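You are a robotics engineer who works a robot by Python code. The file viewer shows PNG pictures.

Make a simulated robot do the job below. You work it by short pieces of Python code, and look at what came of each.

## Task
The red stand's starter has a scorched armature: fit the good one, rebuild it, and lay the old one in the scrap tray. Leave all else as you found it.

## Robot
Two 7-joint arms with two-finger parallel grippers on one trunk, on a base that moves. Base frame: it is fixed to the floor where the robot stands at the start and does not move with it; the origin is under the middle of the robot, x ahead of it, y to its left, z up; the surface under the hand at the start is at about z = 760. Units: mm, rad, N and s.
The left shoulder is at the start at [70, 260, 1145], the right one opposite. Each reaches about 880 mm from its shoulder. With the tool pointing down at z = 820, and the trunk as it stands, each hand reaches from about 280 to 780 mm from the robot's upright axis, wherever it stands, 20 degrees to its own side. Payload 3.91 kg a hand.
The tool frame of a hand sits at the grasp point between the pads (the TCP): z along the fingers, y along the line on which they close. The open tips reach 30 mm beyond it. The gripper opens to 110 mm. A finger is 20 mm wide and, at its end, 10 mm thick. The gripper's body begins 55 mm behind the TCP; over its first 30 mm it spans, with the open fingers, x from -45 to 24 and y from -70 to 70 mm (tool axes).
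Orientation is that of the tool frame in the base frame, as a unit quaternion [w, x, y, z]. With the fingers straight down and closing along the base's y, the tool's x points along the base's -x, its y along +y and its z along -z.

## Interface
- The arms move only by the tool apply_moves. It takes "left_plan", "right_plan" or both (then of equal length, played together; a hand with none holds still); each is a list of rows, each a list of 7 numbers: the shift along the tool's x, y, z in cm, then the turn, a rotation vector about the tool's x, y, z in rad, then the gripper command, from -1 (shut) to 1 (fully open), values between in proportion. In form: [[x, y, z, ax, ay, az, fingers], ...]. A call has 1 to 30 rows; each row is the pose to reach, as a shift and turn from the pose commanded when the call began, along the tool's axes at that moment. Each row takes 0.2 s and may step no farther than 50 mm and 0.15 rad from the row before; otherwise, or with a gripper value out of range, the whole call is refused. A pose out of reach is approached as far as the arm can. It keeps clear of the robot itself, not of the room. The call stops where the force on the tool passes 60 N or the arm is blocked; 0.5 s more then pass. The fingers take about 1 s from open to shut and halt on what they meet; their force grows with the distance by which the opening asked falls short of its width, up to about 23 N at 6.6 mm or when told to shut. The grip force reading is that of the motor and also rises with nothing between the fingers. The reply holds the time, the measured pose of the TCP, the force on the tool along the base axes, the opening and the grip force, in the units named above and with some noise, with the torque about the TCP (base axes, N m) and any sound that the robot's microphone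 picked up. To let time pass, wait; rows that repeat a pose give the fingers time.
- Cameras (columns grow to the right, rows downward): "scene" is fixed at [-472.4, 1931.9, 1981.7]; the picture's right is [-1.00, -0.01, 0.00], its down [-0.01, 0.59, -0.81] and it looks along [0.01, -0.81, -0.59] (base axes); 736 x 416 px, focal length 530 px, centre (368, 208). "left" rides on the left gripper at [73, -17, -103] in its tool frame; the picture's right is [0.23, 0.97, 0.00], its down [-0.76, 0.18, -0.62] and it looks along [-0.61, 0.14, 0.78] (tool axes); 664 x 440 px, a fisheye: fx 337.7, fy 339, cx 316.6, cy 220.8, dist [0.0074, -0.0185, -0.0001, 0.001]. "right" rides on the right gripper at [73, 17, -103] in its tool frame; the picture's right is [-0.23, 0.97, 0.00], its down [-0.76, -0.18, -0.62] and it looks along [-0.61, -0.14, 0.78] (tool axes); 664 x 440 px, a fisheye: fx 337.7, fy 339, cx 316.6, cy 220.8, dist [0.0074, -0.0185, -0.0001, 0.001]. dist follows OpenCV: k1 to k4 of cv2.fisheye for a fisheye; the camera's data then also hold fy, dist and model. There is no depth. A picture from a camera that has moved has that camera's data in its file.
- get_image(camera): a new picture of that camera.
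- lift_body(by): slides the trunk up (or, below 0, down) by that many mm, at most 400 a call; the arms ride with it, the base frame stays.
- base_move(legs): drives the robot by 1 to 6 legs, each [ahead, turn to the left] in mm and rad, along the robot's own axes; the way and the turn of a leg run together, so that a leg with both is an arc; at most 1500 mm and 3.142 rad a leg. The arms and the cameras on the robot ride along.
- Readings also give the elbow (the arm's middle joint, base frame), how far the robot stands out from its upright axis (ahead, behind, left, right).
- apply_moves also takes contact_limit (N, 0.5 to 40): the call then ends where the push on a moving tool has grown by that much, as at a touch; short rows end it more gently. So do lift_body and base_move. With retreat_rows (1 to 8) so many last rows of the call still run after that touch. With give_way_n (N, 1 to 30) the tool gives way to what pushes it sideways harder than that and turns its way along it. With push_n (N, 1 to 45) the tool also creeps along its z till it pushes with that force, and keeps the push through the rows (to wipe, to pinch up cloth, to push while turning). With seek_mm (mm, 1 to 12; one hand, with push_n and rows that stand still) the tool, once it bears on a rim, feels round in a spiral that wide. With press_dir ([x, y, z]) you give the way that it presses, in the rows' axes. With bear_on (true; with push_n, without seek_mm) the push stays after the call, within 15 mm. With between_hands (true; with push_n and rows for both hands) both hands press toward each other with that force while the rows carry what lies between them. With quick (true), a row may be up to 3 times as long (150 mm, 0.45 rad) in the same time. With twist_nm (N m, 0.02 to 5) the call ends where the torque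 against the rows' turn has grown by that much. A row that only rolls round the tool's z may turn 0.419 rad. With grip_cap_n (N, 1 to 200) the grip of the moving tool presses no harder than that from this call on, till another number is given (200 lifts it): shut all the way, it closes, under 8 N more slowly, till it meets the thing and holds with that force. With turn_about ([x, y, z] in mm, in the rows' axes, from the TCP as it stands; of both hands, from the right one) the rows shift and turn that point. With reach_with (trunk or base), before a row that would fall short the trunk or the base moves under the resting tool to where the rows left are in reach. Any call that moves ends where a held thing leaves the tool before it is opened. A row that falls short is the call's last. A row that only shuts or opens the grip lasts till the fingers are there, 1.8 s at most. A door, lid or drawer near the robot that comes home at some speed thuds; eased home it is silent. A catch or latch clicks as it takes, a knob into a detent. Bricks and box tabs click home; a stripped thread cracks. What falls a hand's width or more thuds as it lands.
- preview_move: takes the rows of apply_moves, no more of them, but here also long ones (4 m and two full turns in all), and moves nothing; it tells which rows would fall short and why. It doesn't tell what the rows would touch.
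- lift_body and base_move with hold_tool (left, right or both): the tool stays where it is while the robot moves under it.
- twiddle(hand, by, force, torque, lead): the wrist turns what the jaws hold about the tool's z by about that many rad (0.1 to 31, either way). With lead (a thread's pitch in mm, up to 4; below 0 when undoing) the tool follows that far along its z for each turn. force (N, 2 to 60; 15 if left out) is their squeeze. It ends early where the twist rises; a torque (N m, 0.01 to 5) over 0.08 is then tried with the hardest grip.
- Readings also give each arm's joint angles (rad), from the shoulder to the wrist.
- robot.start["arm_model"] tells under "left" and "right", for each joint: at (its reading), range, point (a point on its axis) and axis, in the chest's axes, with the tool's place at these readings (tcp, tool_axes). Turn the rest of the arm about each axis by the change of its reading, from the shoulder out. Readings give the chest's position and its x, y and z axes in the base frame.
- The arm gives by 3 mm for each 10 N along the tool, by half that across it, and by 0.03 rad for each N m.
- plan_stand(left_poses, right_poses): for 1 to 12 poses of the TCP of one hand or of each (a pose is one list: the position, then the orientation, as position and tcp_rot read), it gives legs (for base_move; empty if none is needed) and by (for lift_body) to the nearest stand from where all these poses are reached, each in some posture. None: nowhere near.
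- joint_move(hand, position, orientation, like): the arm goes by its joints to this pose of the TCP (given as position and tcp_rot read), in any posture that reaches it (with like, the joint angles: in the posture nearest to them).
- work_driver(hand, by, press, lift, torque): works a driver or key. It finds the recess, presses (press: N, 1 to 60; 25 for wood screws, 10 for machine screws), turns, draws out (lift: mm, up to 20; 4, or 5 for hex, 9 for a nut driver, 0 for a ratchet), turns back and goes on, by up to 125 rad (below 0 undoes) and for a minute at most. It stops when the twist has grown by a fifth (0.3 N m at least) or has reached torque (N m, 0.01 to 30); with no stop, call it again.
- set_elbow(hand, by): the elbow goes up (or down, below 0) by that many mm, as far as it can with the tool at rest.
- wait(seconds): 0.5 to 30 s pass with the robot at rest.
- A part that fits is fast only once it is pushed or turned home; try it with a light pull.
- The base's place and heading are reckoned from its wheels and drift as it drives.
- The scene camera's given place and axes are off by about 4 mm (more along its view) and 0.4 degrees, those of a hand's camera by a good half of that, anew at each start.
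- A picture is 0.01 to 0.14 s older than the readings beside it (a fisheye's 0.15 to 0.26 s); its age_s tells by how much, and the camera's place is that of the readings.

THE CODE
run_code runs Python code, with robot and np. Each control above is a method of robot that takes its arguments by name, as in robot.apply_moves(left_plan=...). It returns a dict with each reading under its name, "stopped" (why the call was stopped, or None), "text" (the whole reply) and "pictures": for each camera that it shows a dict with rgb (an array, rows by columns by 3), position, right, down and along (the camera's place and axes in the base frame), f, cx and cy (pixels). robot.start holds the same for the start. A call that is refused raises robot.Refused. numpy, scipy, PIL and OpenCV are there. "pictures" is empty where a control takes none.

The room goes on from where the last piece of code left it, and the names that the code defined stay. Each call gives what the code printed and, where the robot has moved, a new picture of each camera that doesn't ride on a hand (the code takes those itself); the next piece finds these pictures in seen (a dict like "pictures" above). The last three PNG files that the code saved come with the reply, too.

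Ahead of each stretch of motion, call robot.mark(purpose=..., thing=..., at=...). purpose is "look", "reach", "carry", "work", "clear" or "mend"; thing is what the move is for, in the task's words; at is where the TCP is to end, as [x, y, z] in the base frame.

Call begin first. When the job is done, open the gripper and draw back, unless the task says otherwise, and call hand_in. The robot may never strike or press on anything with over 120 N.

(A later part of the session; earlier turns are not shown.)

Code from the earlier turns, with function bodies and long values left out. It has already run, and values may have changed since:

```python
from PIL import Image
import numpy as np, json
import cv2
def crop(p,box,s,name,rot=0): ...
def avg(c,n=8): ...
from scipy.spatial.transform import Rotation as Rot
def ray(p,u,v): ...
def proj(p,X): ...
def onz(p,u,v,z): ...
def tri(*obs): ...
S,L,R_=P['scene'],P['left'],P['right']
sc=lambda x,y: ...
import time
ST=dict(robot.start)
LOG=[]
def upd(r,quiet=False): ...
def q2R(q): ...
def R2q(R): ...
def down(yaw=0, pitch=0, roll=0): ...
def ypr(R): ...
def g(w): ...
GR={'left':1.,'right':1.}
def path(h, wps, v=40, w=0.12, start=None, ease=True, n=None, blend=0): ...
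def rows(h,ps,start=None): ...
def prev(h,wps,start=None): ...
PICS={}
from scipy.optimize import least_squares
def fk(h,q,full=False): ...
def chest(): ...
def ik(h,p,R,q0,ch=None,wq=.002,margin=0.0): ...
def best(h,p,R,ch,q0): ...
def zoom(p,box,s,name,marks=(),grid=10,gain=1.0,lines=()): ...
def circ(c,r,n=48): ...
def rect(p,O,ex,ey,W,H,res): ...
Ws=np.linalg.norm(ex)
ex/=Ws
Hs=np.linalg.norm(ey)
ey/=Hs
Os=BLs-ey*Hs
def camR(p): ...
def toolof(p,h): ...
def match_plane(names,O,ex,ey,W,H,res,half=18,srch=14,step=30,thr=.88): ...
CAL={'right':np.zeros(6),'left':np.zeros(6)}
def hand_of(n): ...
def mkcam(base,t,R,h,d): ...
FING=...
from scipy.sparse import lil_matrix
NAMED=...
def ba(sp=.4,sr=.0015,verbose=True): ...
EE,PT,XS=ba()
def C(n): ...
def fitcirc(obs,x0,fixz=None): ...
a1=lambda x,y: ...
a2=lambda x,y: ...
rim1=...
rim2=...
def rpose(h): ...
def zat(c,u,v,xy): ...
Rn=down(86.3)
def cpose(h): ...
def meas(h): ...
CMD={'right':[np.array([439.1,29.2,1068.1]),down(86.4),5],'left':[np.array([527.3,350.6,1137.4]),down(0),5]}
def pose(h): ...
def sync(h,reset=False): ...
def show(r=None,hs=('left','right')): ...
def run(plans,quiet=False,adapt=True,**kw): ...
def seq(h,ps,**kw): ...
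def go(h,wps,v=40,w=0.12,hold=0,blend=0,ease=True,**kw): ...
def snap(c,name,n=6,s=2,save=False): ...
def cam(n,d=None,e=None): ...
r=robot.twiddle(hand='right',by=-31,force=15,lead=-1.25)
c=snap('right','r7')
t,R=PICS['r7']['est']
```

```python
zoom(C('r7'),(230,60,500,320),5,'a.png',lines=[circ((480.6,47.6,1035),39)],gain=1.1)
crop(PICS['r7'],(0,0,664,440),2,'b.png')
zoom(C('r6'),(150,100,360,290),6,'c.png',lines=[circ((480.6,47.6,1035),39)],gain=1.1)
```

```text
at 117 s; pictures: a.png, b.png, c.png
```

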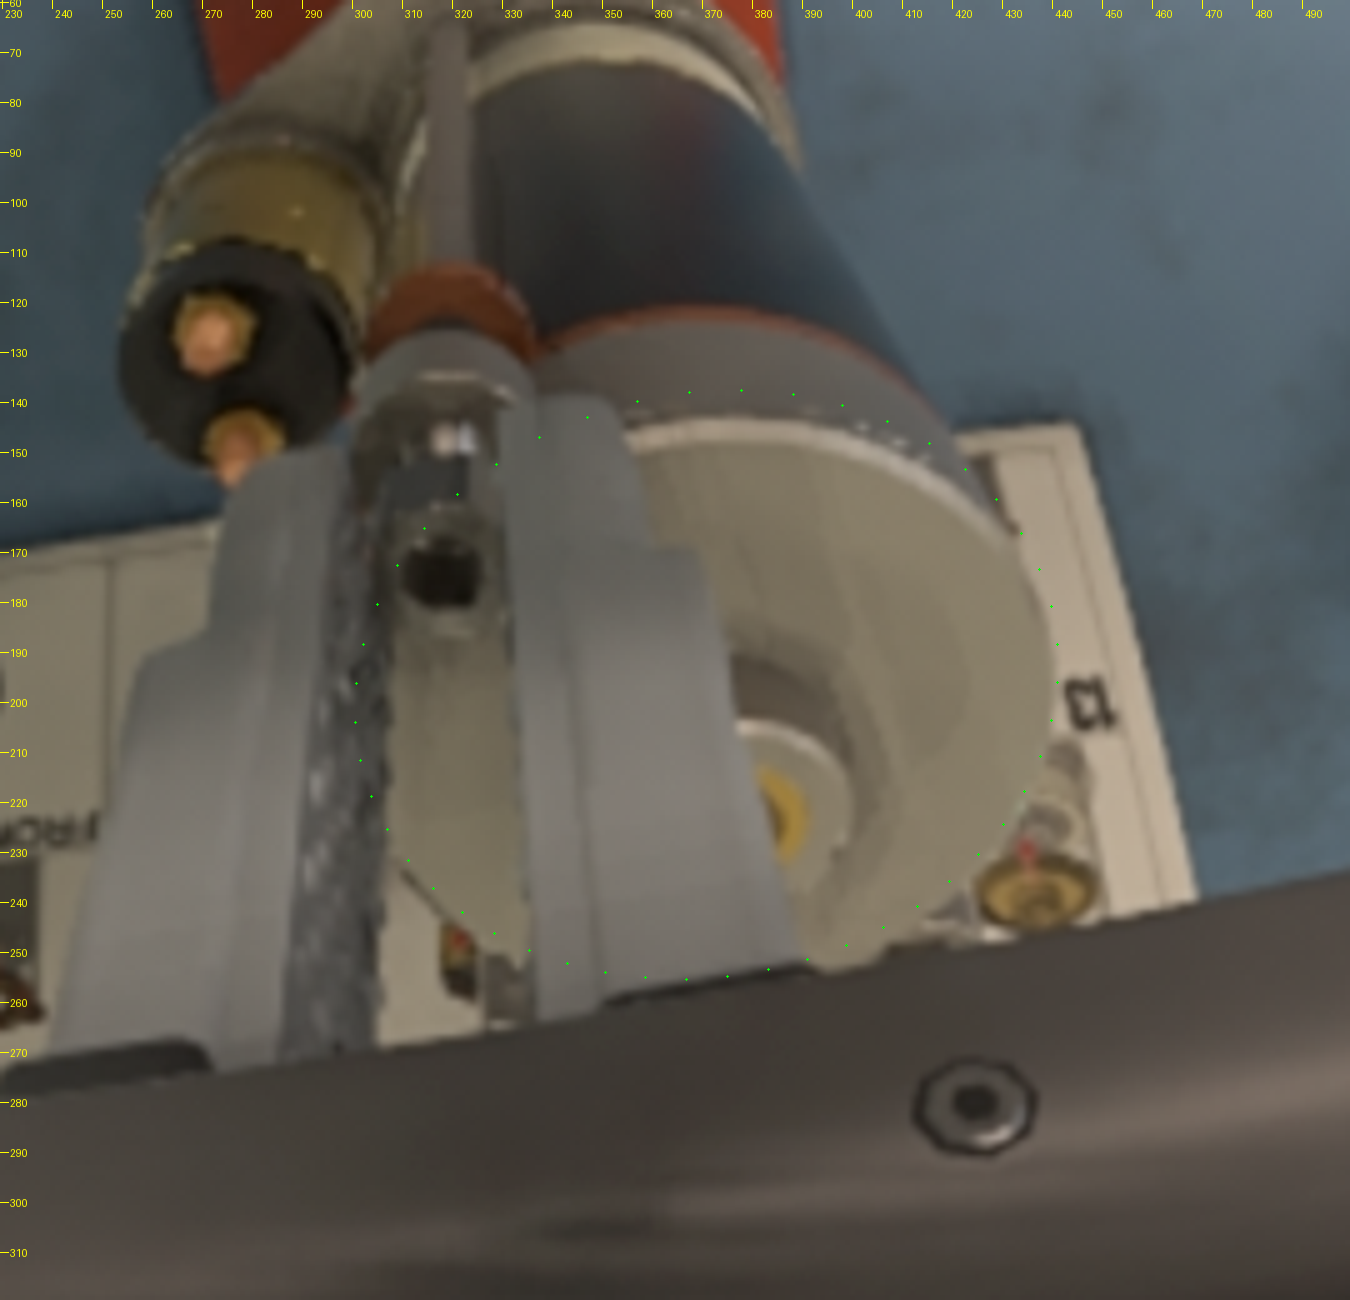

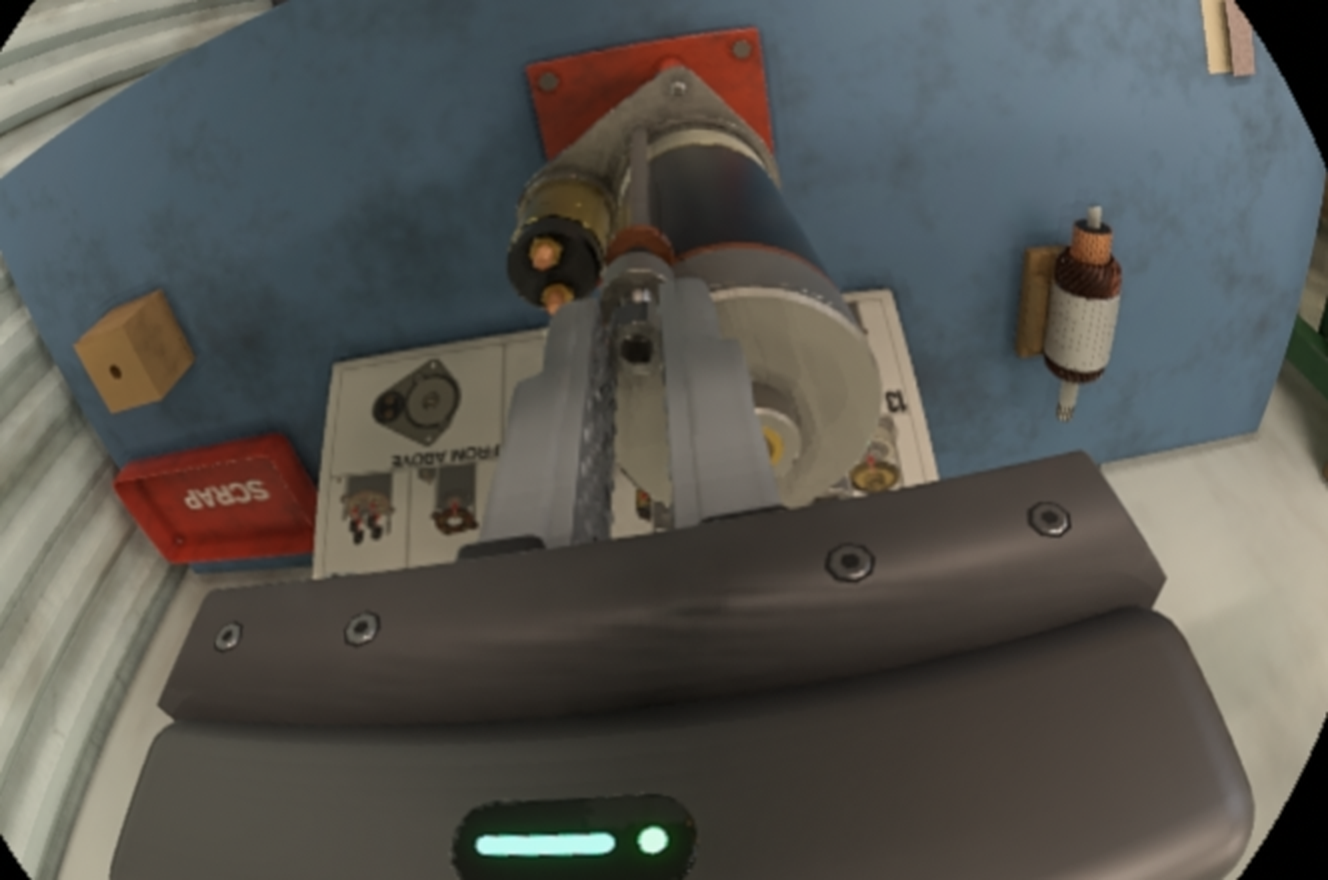

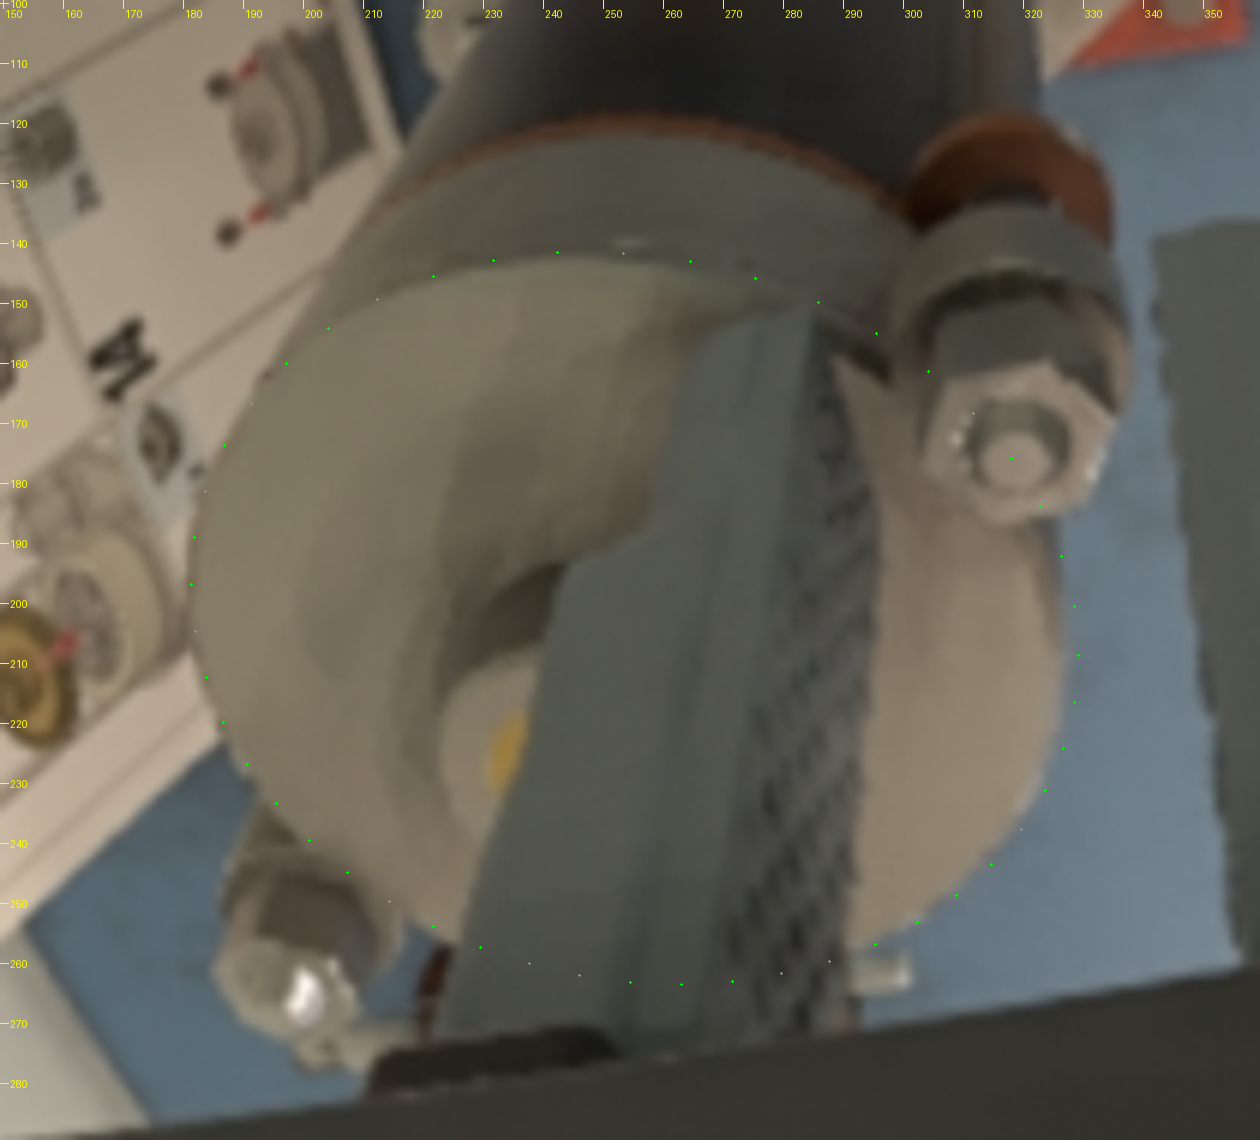

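```python
# plane of the sheet from the adjusted points
cS=XS.mean(0); u_,s_,vt=np.linalg.svd(XS-cS); nS=vt[2]; print('sheet plane rms',((XS-cS)@nS).std())
Os2=Os-nS*((Os-cS)@nS); ex2=ex-nS*(ex@nS); ex2/=np.linalg.norm(ex2); ey2=ey-nS*(ey@nS); ey2-=ex2*(ey2@ex2); ey2/=np.linalg.norm(ey2)
PL={'sheet':(Os2,ex2,ey2,Ws,Hs,.55),'table':(np.array([860,640,760.]),np.array([0,-1.,0]),np.array([-1.,0,0]),1240,580,1.0)}
ims=[rect(C(n),*PL['table'])[0] for n in('r1','r7','r2','l0')]
Image.fromarray(np.vstack([np.hstack(ims[:2]),np.hstack(ims[2:])])).resize((1860,870)).save('a.png')
```

```text
sheet plane rms 0.15498503004245806
at 117 s; pictures: a.png
```

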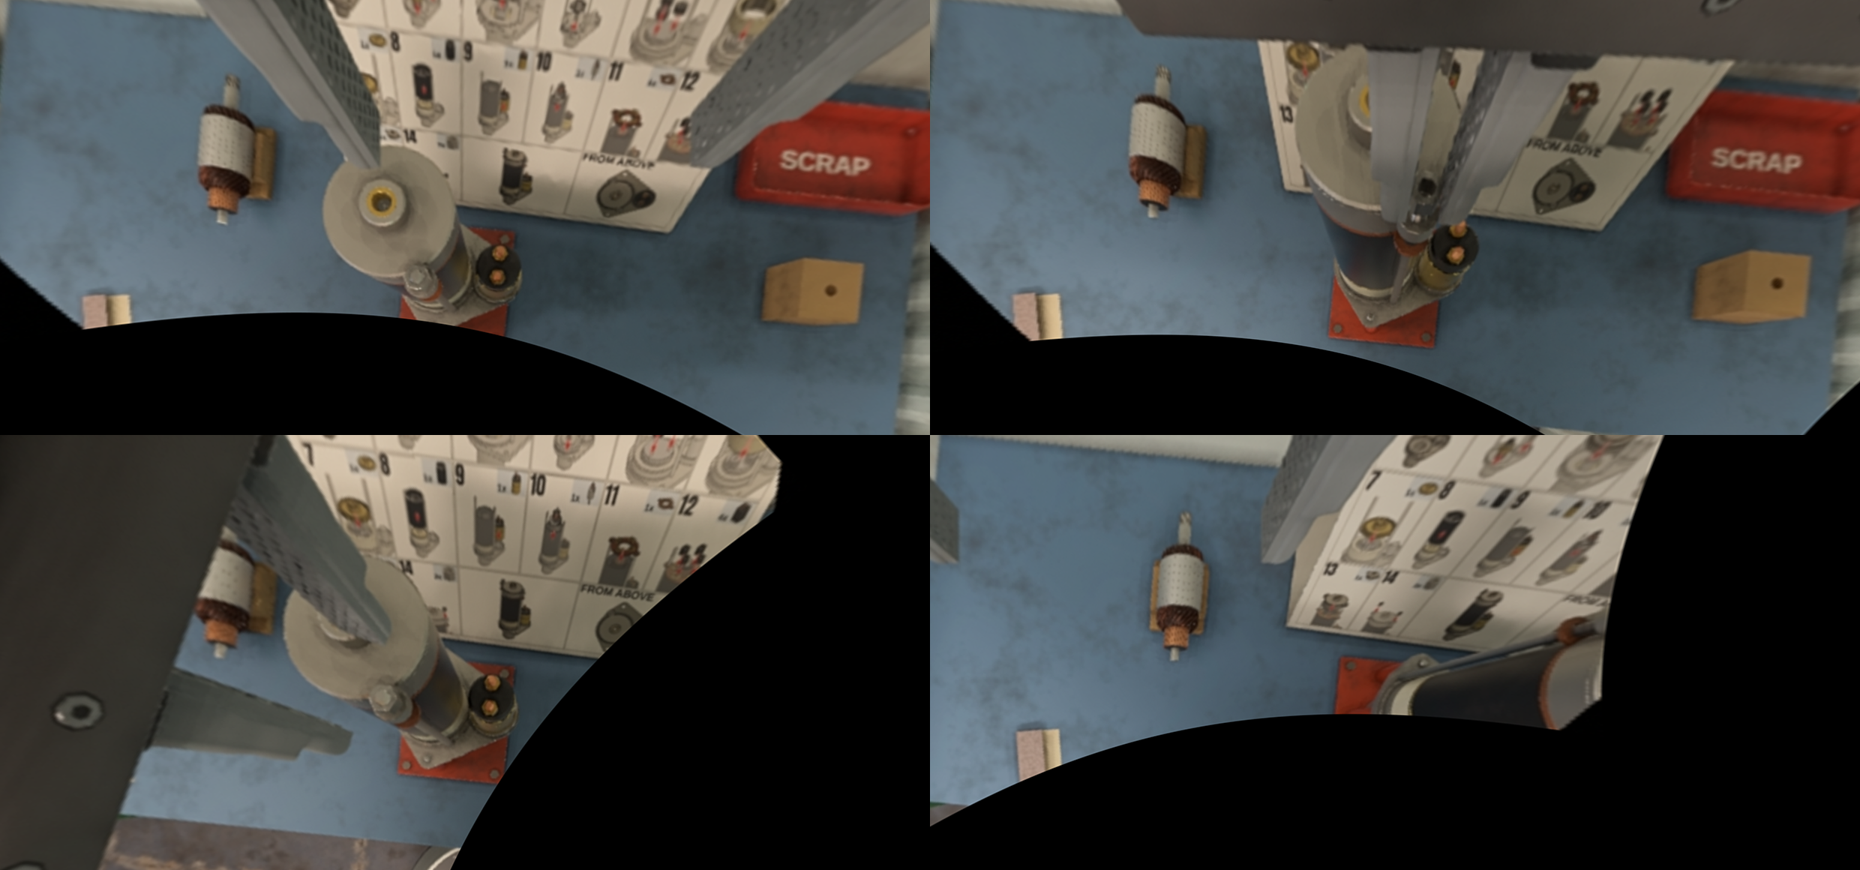

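```python
LM=[]  # dict(pl,x,y,T,obs{name:(u,v)},X)
PAR={'sheet':dict(half=18,srch=16,step=32,thr=.88,s1=1.5,s2=10),'table':dict(half=22,srch=12,step=34,thr=.80,s1=1.6,s2=9)}
def prep(n,pl):
    c=C(n); im,uv=rect(c,*PL[pl]); P_=PAR[pl]; a=im.astype(np.float32)
    ok=(uv[...,0]>2)&(uv[...,0]<661)&(uv[...,1]>2)&(uv[...,1]<437)&(np.hypot(uv[...,0]-316.6,uv[...,1]-220.8)<350)
    if pl=='table':
        b=cv2.GaussianBlur(a,(0,0),1.5); ok&=(b[...,2]>b[...,0]*1.13)&(b[...,2]>b[...,1]*.99)&(b[...,2]>35)
    gr=np.log(a.mean(2)+10); gr=cv2.GaussianBlur(gr,(0,0),P_['s1']); m=ok.astype(np.float32)
    if pl=='table': m=cv2.erode(m,np.ones((9,9)))
    bg=cv2.GaussianBlur(gr*m,(0,0),P_['s2'])/(cv2.GaussianBlur(m,(0,0),P_['s2'])+1e-6); gr=(gr-bg)*m
    okp=cv2.erode(m,np.ones((2*P_['half']+1,)*2))>0
    return c,gr,uv,okp
def track(n,new=False):
    cnt={}
    for pl in PL:
        c,gr,uv,okp=prep(n,pl); P_=PAR[pl]; half,srch=P_['half'],P_['srch']; m=half+srch; O,e1,e2,W,Hh,res=PL[pl]; cnt[pl]=0
        gp=np.pad(gr,m)
        for l in LM:
            if l['pl']!=pl or l['ref']==n: continue
            x,y=l['x'],l['y']; l['obs'].pop(n,None)
            if not okp[y,x]: continue
            cc=cv2.matchTemplate(gp[y:y+2*m+1,x:x+2*m+1],l['T'],cv2.TM_CCOEFF_NORMED); j,i=np.unravel_index(cc.argmax(),cc.shape)
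            if cc.max()<P_['thr'] or min(i,j)<1 or max(i,j)>=2*srch: continue
            dx=.5*(cc[j,i-1]-cc[j,i+1])/(cc[j,i-1]-2*cc[j,i]+cc[j,i+1]); dy=.5*(cc[j-1,i]-cc[j+1,i])/(cc[j-1,i]-2*cc[j,i]+cc[j+1,i])
            l['obs'][n]=tuple(proj(c,O+(x+i-srch+dx)*res*e1+(y+j-srch+dy)*res*e2)); cnt[pl]+=1
        if new:
            mask=okp.astype(np.uint8); mask[:half+1]=0; mask[-half-1:]=0; mask[:,:half+1]=0; mask[:,-half-1:]=0
            for l in LM:
                if l['pl']==pl and n in l['obs']: cv2.circle(mask,(int(l['x']),int(l['y'])),P_['step'],0,-1)
            cs=cv2.goodFeaturesToTrack(gr,200,.04,P_['step'],mask=mask,blockSize=21)
            for x,y in ([] if cs is None else cs.reshape(-1,2).astype(int)):
                LM.append(dict(pl=pl,x=x,y=y,T=gr[y-half:y+half+1,x-half:x+half+1].copy(),ref=n,obs={n:tuple(uv[y,x].astype(float))},X=O+x*res*e1+y*res*e2))
    return cnt
VIEWS=['r0','r2','r1','l0','r7','r3','r5','r6']
for n in VIEWS: print(n,track(n,True),len(LM))
for n in VIEWS: track(n)
for n in ('r0','r1','r2','l0'):
    a=toolof(PICS[n],hand_of(n)); b=PICS[n]['tcp']; PICS[n]['est']=((a[0]+b[0])/2,Rot.concatenate([a[1],b[1]]).mean())
PICS['r3']['est']=(np.array([439.9,27.6,1087.4]),down(86.4)); PICS['r5']['est']=(np.array([439.4,29.2,1069.1]),down(86.4)); PICS['r6']['est']=(np.array([440.5,28.6,1070.3]),down(86.6))
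SIG={'r7':2.5,'r1':1.5}
FG=np.array([-.35,.73,0]); ZT=[760.,0,0]
def ba(names):
    global FG,ZT
    L_=[l for l in LM if sum(n in l['obs'] for n in names)>=2]; nm=list(NAMED); nv=len(names)
    tracks=[[(n,*l['obs'][n]) for n in names if n in l['obs']] for l in L_]+[[o for o in NAMED[k] if o[0] in names] for k in nm]
    X0=np.array([l['X'] for l in L_]+[tri(*[(C(n),u,v) for n,u,v in t])[0] for t in tracks[len(L_):]])
    idx={n:np.array([(i,o[1],o[2]) for i,t in enumerate(tracks) for o in t if o[0]==n]) for n in names}
    tb=np.array([i for i,l in enumerate(L_) if l['pl']=='table']); sh=np.array([i for i,l in enumerate(L_) if l['pl']=='sheet']); NB=21
    sg=np.array([[.9*SIG.get(n,1)]*3+[.003*SIG.get(n,1)**.5]*3 for n in names])
    def f(x):
        d={'right':x[:6],'left':x[6:12]}; fg=x[12:15]; E=x[NB:NB+6*nv].reshape(nv,6); X=x[NB+6*nv:].reshape(-1,3); res=[]
        for k,n in enumerate(names):
            c=cam(n,d[hand_of(n)],E[k]); a=idx[n]; res.append(((proj(c,X[a[:,0].astype(int)])-a[:,1:])/.35).ravel())
        res.append((X[tb,2]-x[15]-x[16]*(X[tb,0]-500)/1000-x[17]*X[tb,1]/1000)/.3)
        Y=X[sh]-Os2; res.append((Y@nS-x[18]-x[19]*(Y@ex2)/1000-x[20]*(Y@ey2)/1000)/.2)
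        res.append((E/sg).ravel()); r2=[]
        for h in d:
            c=mkcam(R_,np.zeros(3),Rot.identity(),h,d[h]); A=np.array([q[0] for q in FING[h]],float); U=np.array([q[1:] for q in FING[h]])
            A=np.c_[np.sign(A[:,0])*(10+fg[0]),A[:,1]+np.sign(A[:,1])*fg[1],A[:,2]+fg[2]]; r2.append(((proj(c,A)-U)/.6).ravel()); r2.append(d[h]/np.r_[[1.5]*3,[.004]*3])
        r2.append(fg/[1,1,.5]); r2.append(x[16:18]/.5)
        return np.concatenate(res+r2)
    x0=np.r_[CAL['right'],CAL['left'],FG,ZT,0,0,0,np.array([EE.get(n,np.zeros(6)) for n in names]).ravel(),X0.ravel()]
    m=len(f(x0)); J=lil_matrix((m,len(x0)),dtype=int); r=0; B=NB+6*nv
    for k,n in enumerate(names):
        h0=0 if n[0]=='r' else 6
        for i in idx[n][:,0].astype(int): J[r:r+2,h0:h0+6]=1; J[r:r+2,NB+6*k:NB+6*k+6]=1; J[r:r+2,B+3*i:B+3*i+3]=1; r+=2
    for i in tb: J[r,15:18]=1; J[r,B+3*i:B+3*i+3]=1; r+=1
    for i in sh: J[r,18:21]=1; J[r,B+3*i:B+3*i+3]=1; r+=1
    for k in range(6*nv): J[r,NB+k]=1; r+=1
    J[r:,:18]=1
    from scipy.optimize._numdiff import approx_derivative,group_columns
    import scipy.sparse as sp; from scipy.sparse.linalg import spsolve
    grp=group_columns(J.tocsc()); x=x0.copy()
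    for it in range(8):
        e=f(x); Jm=approx_derivative(f,x,method='2-point',abs_step=1e-5,sparsity=(J.tocsc(),grp)); w=1/(1+(e/2)**2) if it>1 else 1/np.sqrt(1+(e/2)**2); w[r:]=1
        A=(Jm.T@sp.diags(w)@Jm).tocsc(); x=x-spsolve(A+1e-6*sp.eye(len(x)),Jm.T@(w*e))
    e=f(x); CAL['right']=x[:6]; CAL['left']=x[6:12]; FG=x[12:15]; ZT=x[15:18]; X=x[B:].reshape(-1,3)
    for k,n in enumerate(names): EE[n]=x[NB+6*k:NB+6*k+6]
    for l,Xi in zip(L_,X): l['X']=Xi; l['ok']=True
    PT.update(zip(nm,X[len(L_):]))
    print('n',len(L_),'med',np.median(abs(e)),'fing',FG,'table',ZT)
    for h in CAL: print(h,CAL[h][:3],np.degrees(CAL[h][3:]))
    for n in names: print(n,len(idx[n]),EE[n][:3],np.degrees(EE[n][3:]),'tcp',PICS[n]['est'][0]+EE[n][:3])
    for k in nm: print(k,PT[k])
NAMED={'nut1top':[('r1',396.8,37.3),('r2',312.6,131.9),('r3',318,155.7),('r5',317.8,171.7)],'tip1':[('r3',318,160),('r5',317.8,176.3),('r6',318.8,176.2)],
 'T1':[('r1',324.2,50.5),('r2',261,49),('r7',270.7,130)],'commtip':[('r1',546.5,70.5),('r2',353.5,241),('l0',288,64),('r7',547,104)],'hole':[('r0',148.5,4),('r1',82,122.5),('r7',57.3,185.5)]}
t0=time.time(); ba(VIEWS); print(time.time()-t0)
```

```text
r0 {'sheet': 0, 'table': 0} 94
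r2 {'sheet': 54, 'table': 0} 111
r1 {'sheet': 46, 'table': 7} 208
l0 {'sheet': 59, 'table': 24} 245
r7 {'sheet': 16, 'table': 67} 296
r3 {'sheet': 66, 'table': 4} 303
r5 {'sheet': 64, 'table': 5} 310
r6 {'sheet': 70, 'table': 4} 313
n 197 med 0.09305260628033402 fing [-0.31  0.88  0.03] table [758.59   0.07   0.03]
right [-0.59 -0.55 -0.55] [ 0.1  -0.07  0.04]
left [ 2.55 -2.09  0.27] [0.06 0.15 0.1 ]
r0 120 [-0.29 -0.01 -0.68] [-0.05  0.07 -0.11] tcp [ 600.27 -200.17 1193.57]
r2 88 [-0.25  0.45  0.34] [ 0.01  0.13 -0.02] tcp [ 436.87   28.4  1118.23]
r1 143 [ 1.59 -0.    0.57] [-0.05 -0.11  0.04] tcp [ 476.4   -28.88 1150.73]
l0 111 [-0.04  0.21 -0.15] [-0.02 -0.03  0.02] tcp [ 527.88  350.48 1137.96]
r7 100 [-0.74  0.08 -0.99] [-0.03 -0.03 -0.13] tcp [ 440.76   28.51 1079.45]
r3 84 [-0.19 -0.11 -0.36] [ 0.03 -0.06  0.09] tcp [ 439.71   27.49 1087.04]
r5 80 [ 0.6  -0.09  0.24] [-0.03 -0.11  0.06] tcp [ 440.     29.11 1069.34]
r6 78 [-0.2  -0.46  0.45] [ 0.01  0.35 -0.01] tcp [ 440.3    28.14 1070.75]
nut1top [ 439.74   27.57 1049.01]
tip1 [ 440.57   30.48 1047.65]
T1 [462.49 -19.71 926.95]
commtip [552.23 315.63 798.7 ]
hole [ 463.65 -414.96  818.11]
1.5756943225860596
at 117 s; pictures: none, as the robot has not moved
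```

```python
def resect(n,new=False,verbose=True,sp=1.2,sr=.004):
    for it in range(2):
        cnt=track(n,False); L_=[l for l in LM if l.get('ok') and n in l['obs']]
        if len(L_)<5: print('few marks',len(L_)); break
        X=np.array([l['X'] for l in L_]); U=np.array([l['obs'][n] for l in L_])
        f=lambda e:np.r_[((proj(cam(n,None,e),X)-U)/.4).ravel(),e/np.r_[[sp]*3,[sr]*3]]
        s=least_squares(f,EE.get(n,np.zeros(6)),loss='soft_l1',f_scale=2); EE[n]=s.x
    if new: track(n,True)
    t,R=TP(n)
    if verbose and len(L_)>=5: print(n,'marks',cnt,'rms',np.sqrt(np.mean(s.fun**2)).round(2),'tcp',t,ypr(R),'sd',np.sqrt(np.diag(np.linalg.inv(s.jac.T@s.jac)))[:3],'minus cmd',t-PICS[n]['cmd'][0] if 'cmd' in PICS[n] else '')
    return C(n)
def TP(n):
    t,R=PICS[n]['est']; e=EE.get(n,np.zeros(6)); return t+e[:3],Rot.from_rotvec(e[3:])*R
a7=lambda x,y:(230+x/5-.5,60+y/5-.5); a6=lambda x,y:(150+x/6-.5,100+y/6-.5)
rim7=[a7(*q) for q in[(1055,660),(1040,585),(1040,760),(990,850),(930,915),(420,890),(480,940),(740,418),(640,428),(860,432),(960,480)]]
rim6=[a6(*q) for q in[(187,590),(205,480),(270,380),(220,720),(1063,660),(1045,790),(990,870),(900,935),(440,930),(560,257),(440,280)]]
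print(fitcirc([(C('r1'),*q) for q in rim1]+[(C('r2'),*q) for q in rim2]+[(C('r7'),*q) for q in rim7]+[(C('r6'),*q) for q in rim6],[480,48,40,1040]))
for z in(1046,1047.5,1049): print(z,onz(C('r3'),205.3,244,z),onz(C('r6'),197.3,263,z),onz(C('r3'),318,155.7,z),onz(C('r1'),*a1(1018,675),z))
zoom(C('r3'),(180,215,235,265),16,'a.png',gain=1.2)
prev('right',[((441,28,1115),down(357)),((420,-100,1100),down(290)),((400,-200,900),down(225)),((390,-200,790),down(206))])
prev('left',[((521,150,1125),down(-20)),((521,67,1095),down(-34))])
```

```text
(array([ 480.83,   46.99,   38.86, 1036.17]), np.float64(0.4270641019984498))
1046 [ 521.99   65.14 1046.  ] [ 522.5    64.99 1046.  ] [ 440.2    29.08 1046.  ] [ 482.68   48.07 1046.  ]
1047.5 [ 520.92   64.01 1047.5 ] [ 521.31   63.72 1047.5 ] [ 439.98   28.32 1047.5 ] [ 482.12   47.64 1047.5 ]
1049 [ 519.85   62.88 1049.  ] [ 520.11   62.46 1049.  ] [ 439.76   27.57 1049.  ] [ 481.55   47.2  1049.  ]
every row is in reach
left hand would fall short: row 2 (row 2: the arm would meet the other arm; short by 40.0 mm and 0.122 rad; the last pose is in reach with the trunk moved by 150.0 mm; with reach_with the robot looks for a place from which the rows are in reach)
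at 117 s; pictures: scene, a.png
```

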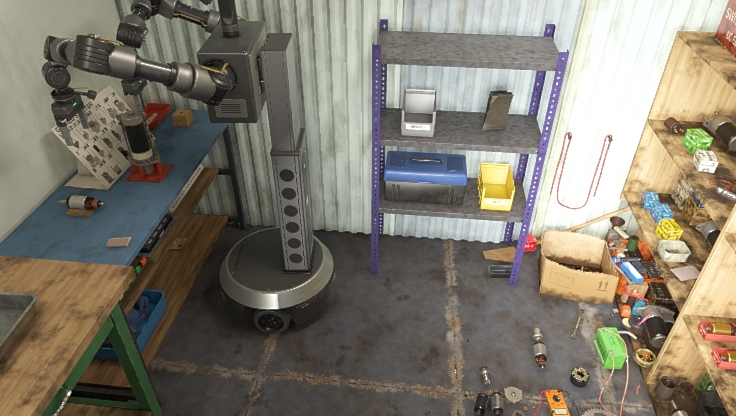

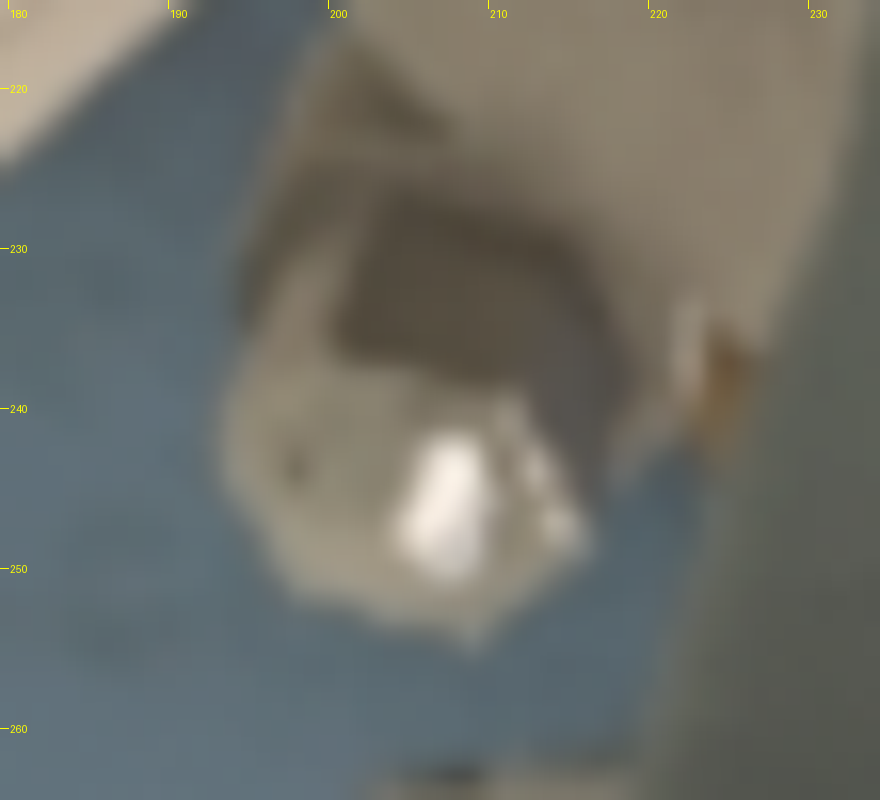

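```python
H=np.array([onz(C('r3'),u,v,1047) for u,v in[(200,237),(212,238.5),(216.5,248.5),(209,255),(197.5,251.5),(193,242)]]); hc=H.mean(0); print(hc)
ang=[np.degrees(np.arctan2(*(x-hc)[1::-1]))%60 for x in H]; print(np.round(ang,1))
def both(lw,rw,v=40,w=.12,blend=0,hold=0,ldelay=0,rdelay=0,**kw):
    pl={}
    for h,wp,dl in(('left',lw,ldelay),('right',rw,rdelay)):
        pl[h]=[(*pose(h),GR[h])]*dl+path(h,wp,v,w,blend=blend)
    n=max(map(len,pl.values()))+hold; assert n<=30,n
    return run({h:ps+[ps[-1]]*(n-len(ps)) for h,ps in pl.items()},**kw)
GR['right']=-1.; CMD['right'][0]=np.array([440.7,28.5,1080.2]); CMD['right'][1]=down(-3.1,-.3,-.2); CMD['right'][2]=2
for y in(-64,-34,-4): print(y,best('left',(521.6,65.3,1070),down(y),chest(),np.array(ST['left_joint angles'])))
```

```text
[ 522.35   65.39 1047.  ]
[24.9 27.3 25.8 21.2 24.3 21.9]
-64 (0.4, array([ 2.11,  0.07, -2.16,  1.69, -0.97,  0.48,  2.06]))
-34 (0.4, array([ 2.08,  0.09, -2.1 ,  1.68, -1.04,  0.45,  2.55]))
-4 (0.0, array([ 1.96,  0.13, -1.9 ,  1.64, -1.27,  0.37,  3.  ]))
at 117 s; pictures: none, as the robot has not moved
```

```python
robot.mark(purpose='carry',thing='near nut, to the bench; left hand to the far nut',at=[365,-150,800])
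both([((521.7,90,1115),down(-55),g(30)),((521.7,65.3,1090),down(-65.8),g(24))],
     [((440.7,28.5,1105),down(-3)),((405,-110,1100),down(-45)),((365,-150,960),down(-80)),((365,-150,803),down(-90))],blend=.7,hold=2,ldelay=5)
cl=snap('left','l1'); cr=snap('right','r8'); cl=resect('l1',True); cr=resect('r8',True)
zoom(cl,(200,100,440,300),5,'a.png',gain=1.1,marks=[(521.7,65.3,1047),(440.1,28.6,1051)])
zoom(cr,(230,80,410,240),6,'b.png',gain=1.1)
```

```text
t 121.5 stopped: None
l cmd [ 521.82   65.48 1090.38] [-65.8   -0.04  -0.  ] meas [ 522.17   66.03 1091.52] [-65.81  -0.18  -0.  ] F [0.57, 0.07, -0.27] T [0.0, 0.01, -0.02] w 24.3 gf 0.0 q [2.112, 0.089, -2.077, 1.665, -1.073, 0.496, 1.984]
r cmd [ 364.11 -150.16  803.76] [-89.95   0.18   0.  ] meas [ 362.33 -150.49  805.27] [-89.85   0.54   0.01] F [0.73, 0.05, -0.77] T [0.01, 0.02, 0.0] w 12.2 gf 23.3 q [1.428, 0.295, -2.15, 2.056, -1.073, -0.398, -1.443]
  | left joints allow a turn about the tool's z of: [5.236, -1.047]
  | right joints allow a turn about the tool's z of: [4.538, -1.571]
l1 marks {'sheet': 53, 'table': 16} rms 0.25 tcp [ 521.69   64.68 1090.85] [-65.8   -0.1   -0.06] sd [0.37 0.2  0.18] minus cmd [-0.13 -0.81  0.47]
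r8 marks {'sheet': 0, 'table': 5} rms 0.54 tcp [ 363.23 -151.41  804.24] [-90.27   0.35   0.04] sd [0.29 0.39 0.68] minus cmd [-0.88 -1.25  0.49]
at 122 s; pictures: scene, a.png, b.png
```

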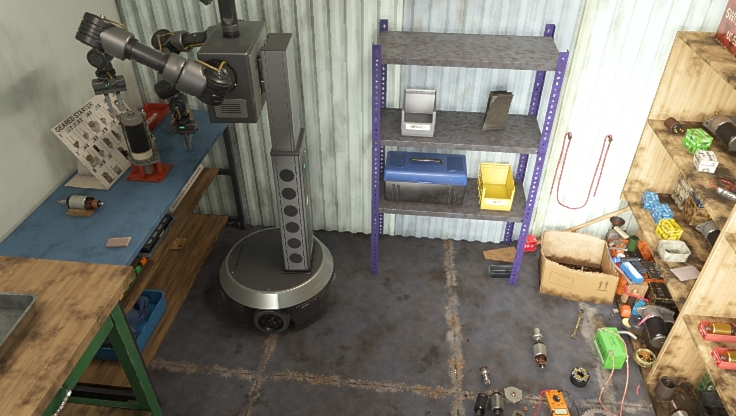

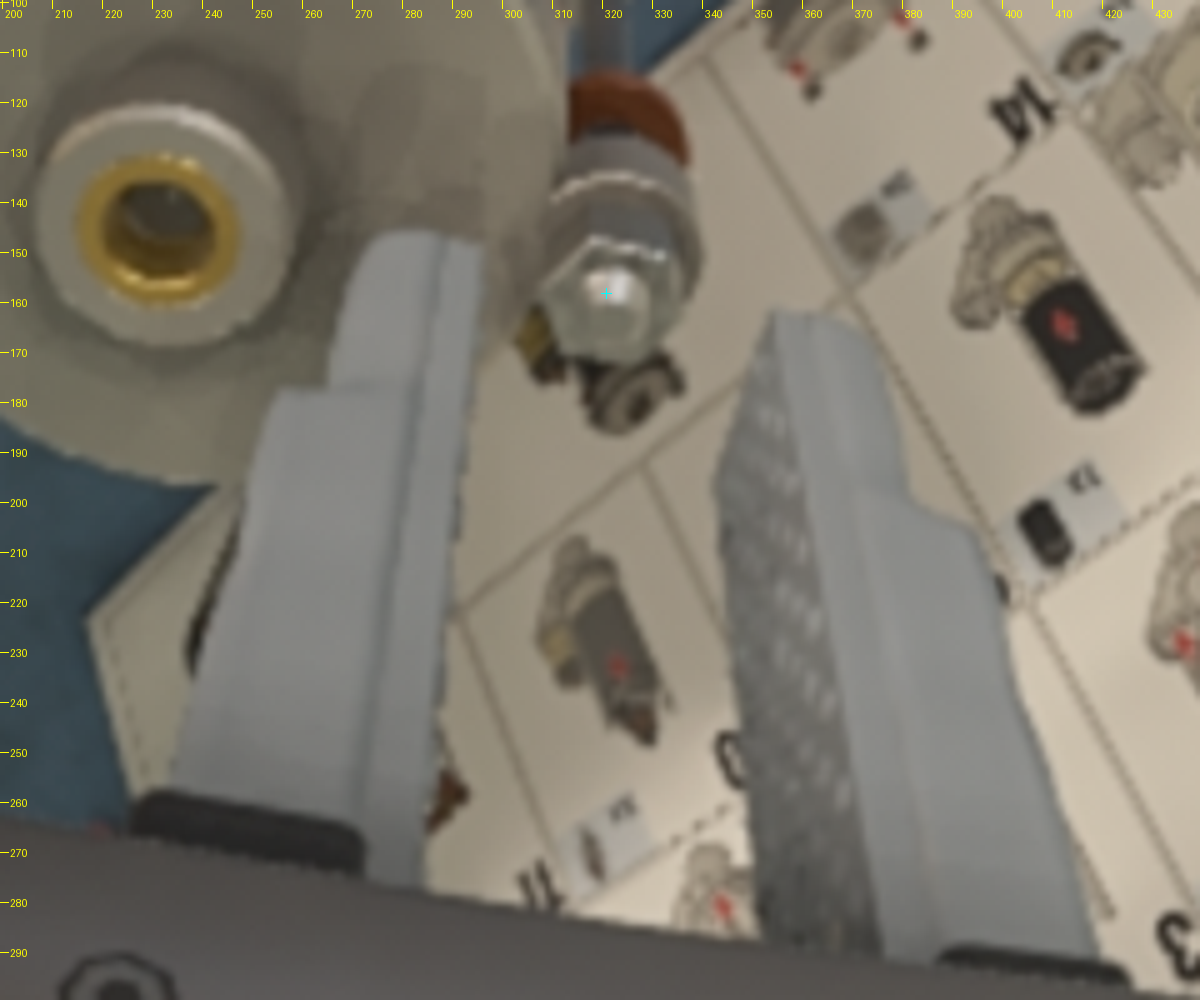

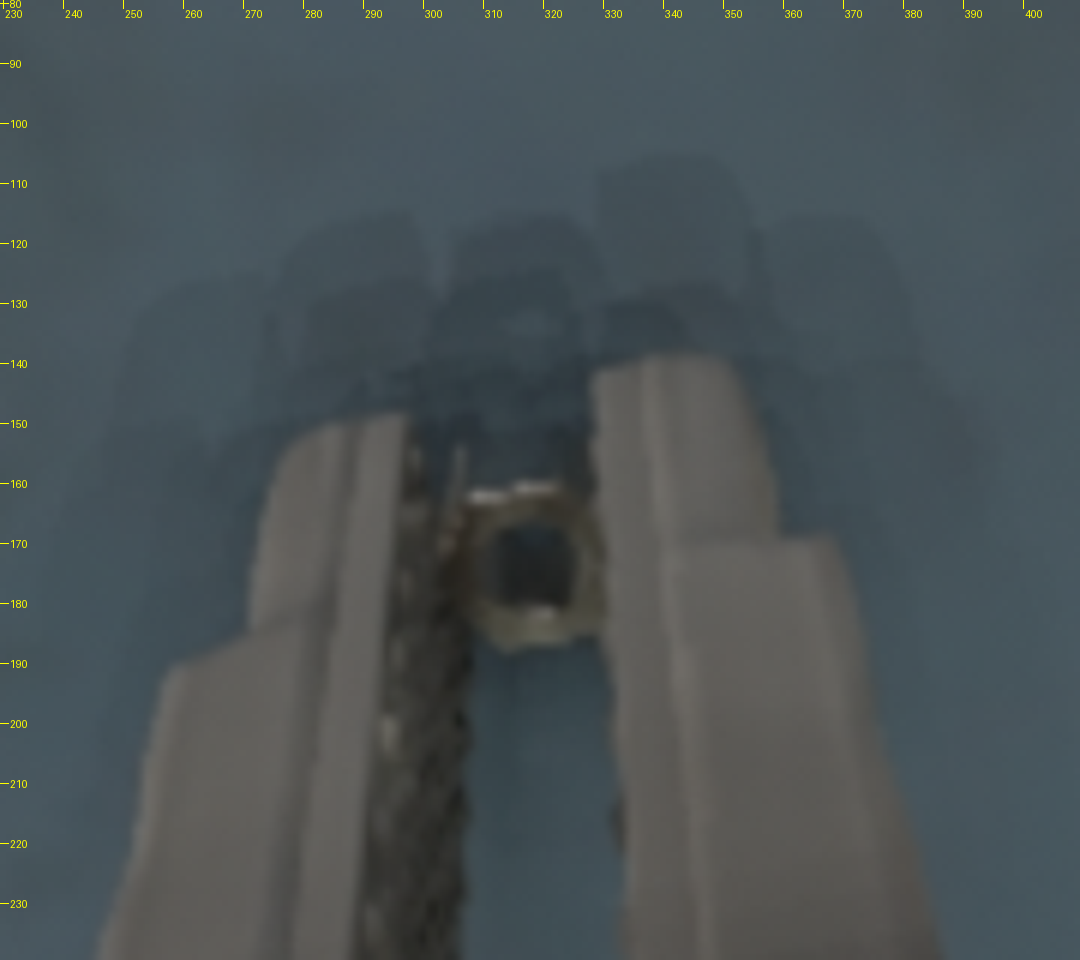

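```python
print('far nut',tri((cl,322,159.7),(C('r3'),204.8,245.2)),'bush',tri((cl,231,145.5),(C('r1'),*a1(1018,675))))
def touch(h,z0,z1,step=1.2,lim=2.5,gr=None,**kw):
    p,R=pose(h); zs=[]
    if p[2]-z0>1:
        n=int(np.ceil((p[2]-z0)/5)); zs=list(np.linspace(p[2],z0,n+1)[1:])
    zs+=list(np.arange(min(z0,p[2])-step,z1-1e-6,-step)); zs+=[zs[-1]]
    return seq(h,[((p[0],p[1],z),R,gr) for z in zs],contact_limit=lim,adapt=False,**kw)
robot.mark(purpose='carry',thing='near nut, onto the bench',at=[364,-150,789])
touch('right',793,785)
c=snap('right','r9'); zoom(c,(230,80,410,240),6,'b.png',gain=1.1)
```

```text
far nut (array([ 522.4,   65.1, 1047. ]), [0.3, 0.3]) bush (array([ 481.6,   46.8, 1049.9]), [0.4, 0.4])
t 123.4 stopped: stopped in row 7 (right hand): the force on the tool changed by as much as was asked; the commanded pose now lies on the row's line, as far along as the tool got
r cmd [ 363.89 -150.18  790.47] [-89.86  -0.06  -0.04] meas [ 363.89 -150.18  790.47] [-89.86  -0.06  -0.04] F [-0.4, 1.2, 0.6] T [0.0, 0.0, -0.01] w 12.2 gf 22.8 q [1.401, 0.293, -2.169, 2.014, -1.033, -0.412, -1.489]
  | right joints allow a turn about the tool's z of: [4.538, -1.571]
  | stopped in row 7 (right hand): the force on the tool changed by as much as was asked; the commanded pose now lies on the row's line, as far along as the tool got
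at 123 s; pictures: scene, b.png
```

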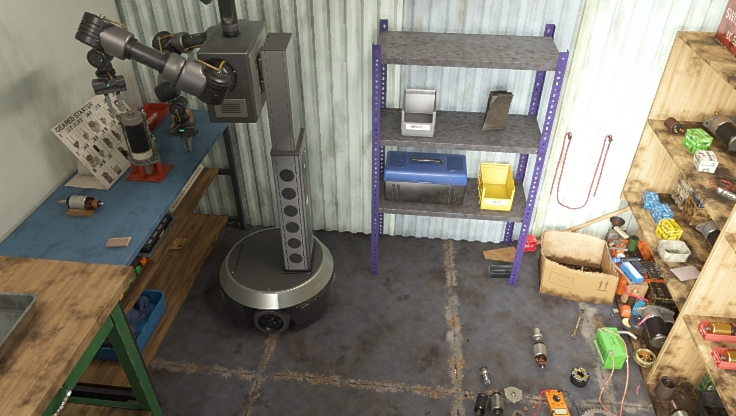

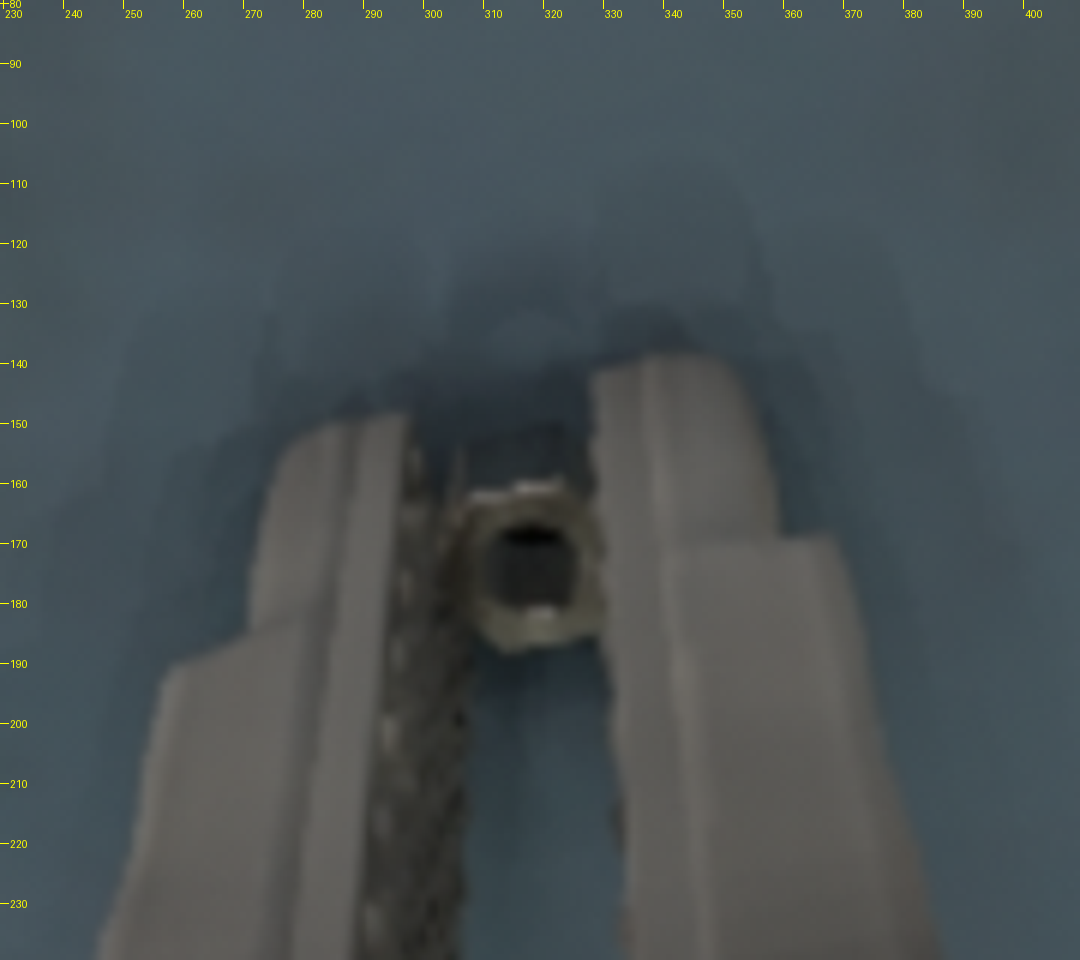

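```python
PARK={'nut1':(np.array([363.9,-150.3,790.3]),down(-89.9))}
robot.mark(purpose='clear',thing='near nut',at=[430,-200,1050])
p,R=pose('right')
seq('right',[(p,R,g(24))]*2+[(p+[0,0,8],R,g(24)),(p+[0,0,30],R,g(26))],quiet=True)
c=snap('right','r10'); zoom(c,(230,60,410,220),6,'b.png',gain=1.1)
both([((522.2,65.6,1078),None,None),((522.2,65.6,1073),None,None)],[((400,-190,960),down(-130),g(70)),((430,-200,1060),down(-155.8),g(98))],blend=1)
robot.mark(purpose='reach',thing='far nut of the starter',at=[522.2,65.4,1069])
touch('left',1073,1069,step=1.3,lim=3)
cl=snap('left','l2'); cl=resect('l2'); t,R=TP('l2')
zoom(cl,(250,120,390,240),9,'a.png',gain=1.1,marks=[t+R.apply((0,0,z)) for z in(20,25,30)])
```

```text
t 128.0 stopped: None
l cmd [ 522.34   65.53 1073.16] [-65.8   -0.08   0.01] meas [ 522.91   65.26 1073.81] [-65.82  -0.24   0.06] F [-1.0, 0.4, -0.4] T [0.0, -0.01, -0.01] w 24.3 gf 0.0 q [2.072, 0.087, -2.086, 1.67, -1.063, 0.454, 1.991]
r cmd [ 429.96 -200.03 1059.92] [-155.81    0.02    0.01] meas [ 429.88 -200.08 1059.77] [-155.83    0.06    0.02] F [-0.8, -0.6, -0.9] T [0.02, -0.01, 0.01] w 98.2 gf 0.1 q [2.033, 0.522, -1.95, 2.211, -1.223, 0.239, -0.34]
  | left joints allow a turn about the tool's z of: [5.236, -1.047]
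  | right joints allow a turn about the tool's z of: [3.316, -2.618]
t 129.0 stopped: None
l cmd [ 522.34   65.53 1069.1 ] [-65.8   -0.08   0.01] meas [ 521.78   65.52 1070.33] [-65.75  -0.21   0.01] F [-0.2, 0.0, -0.4] T [-0.01, 0.02, 0.0] w 24.3 gf 0.0 q [2.065, 0.087, -2.086, 1.67, -1.061, 0.447, 1.991]
  | left joints allow a turn about the tool's z of: [5.236, -1.047]
l2 marks {'sheet': 52, 'table': 26} rms 0.27 tcp [ 521.57   64.77 1069.83] [-65.72  -0.1   -0.08] sd [0.37 0.2  0.17] minus cmd [-0.77 -0.77  0.73]
at 129 s; pictures: scene, b.png, a.png
```

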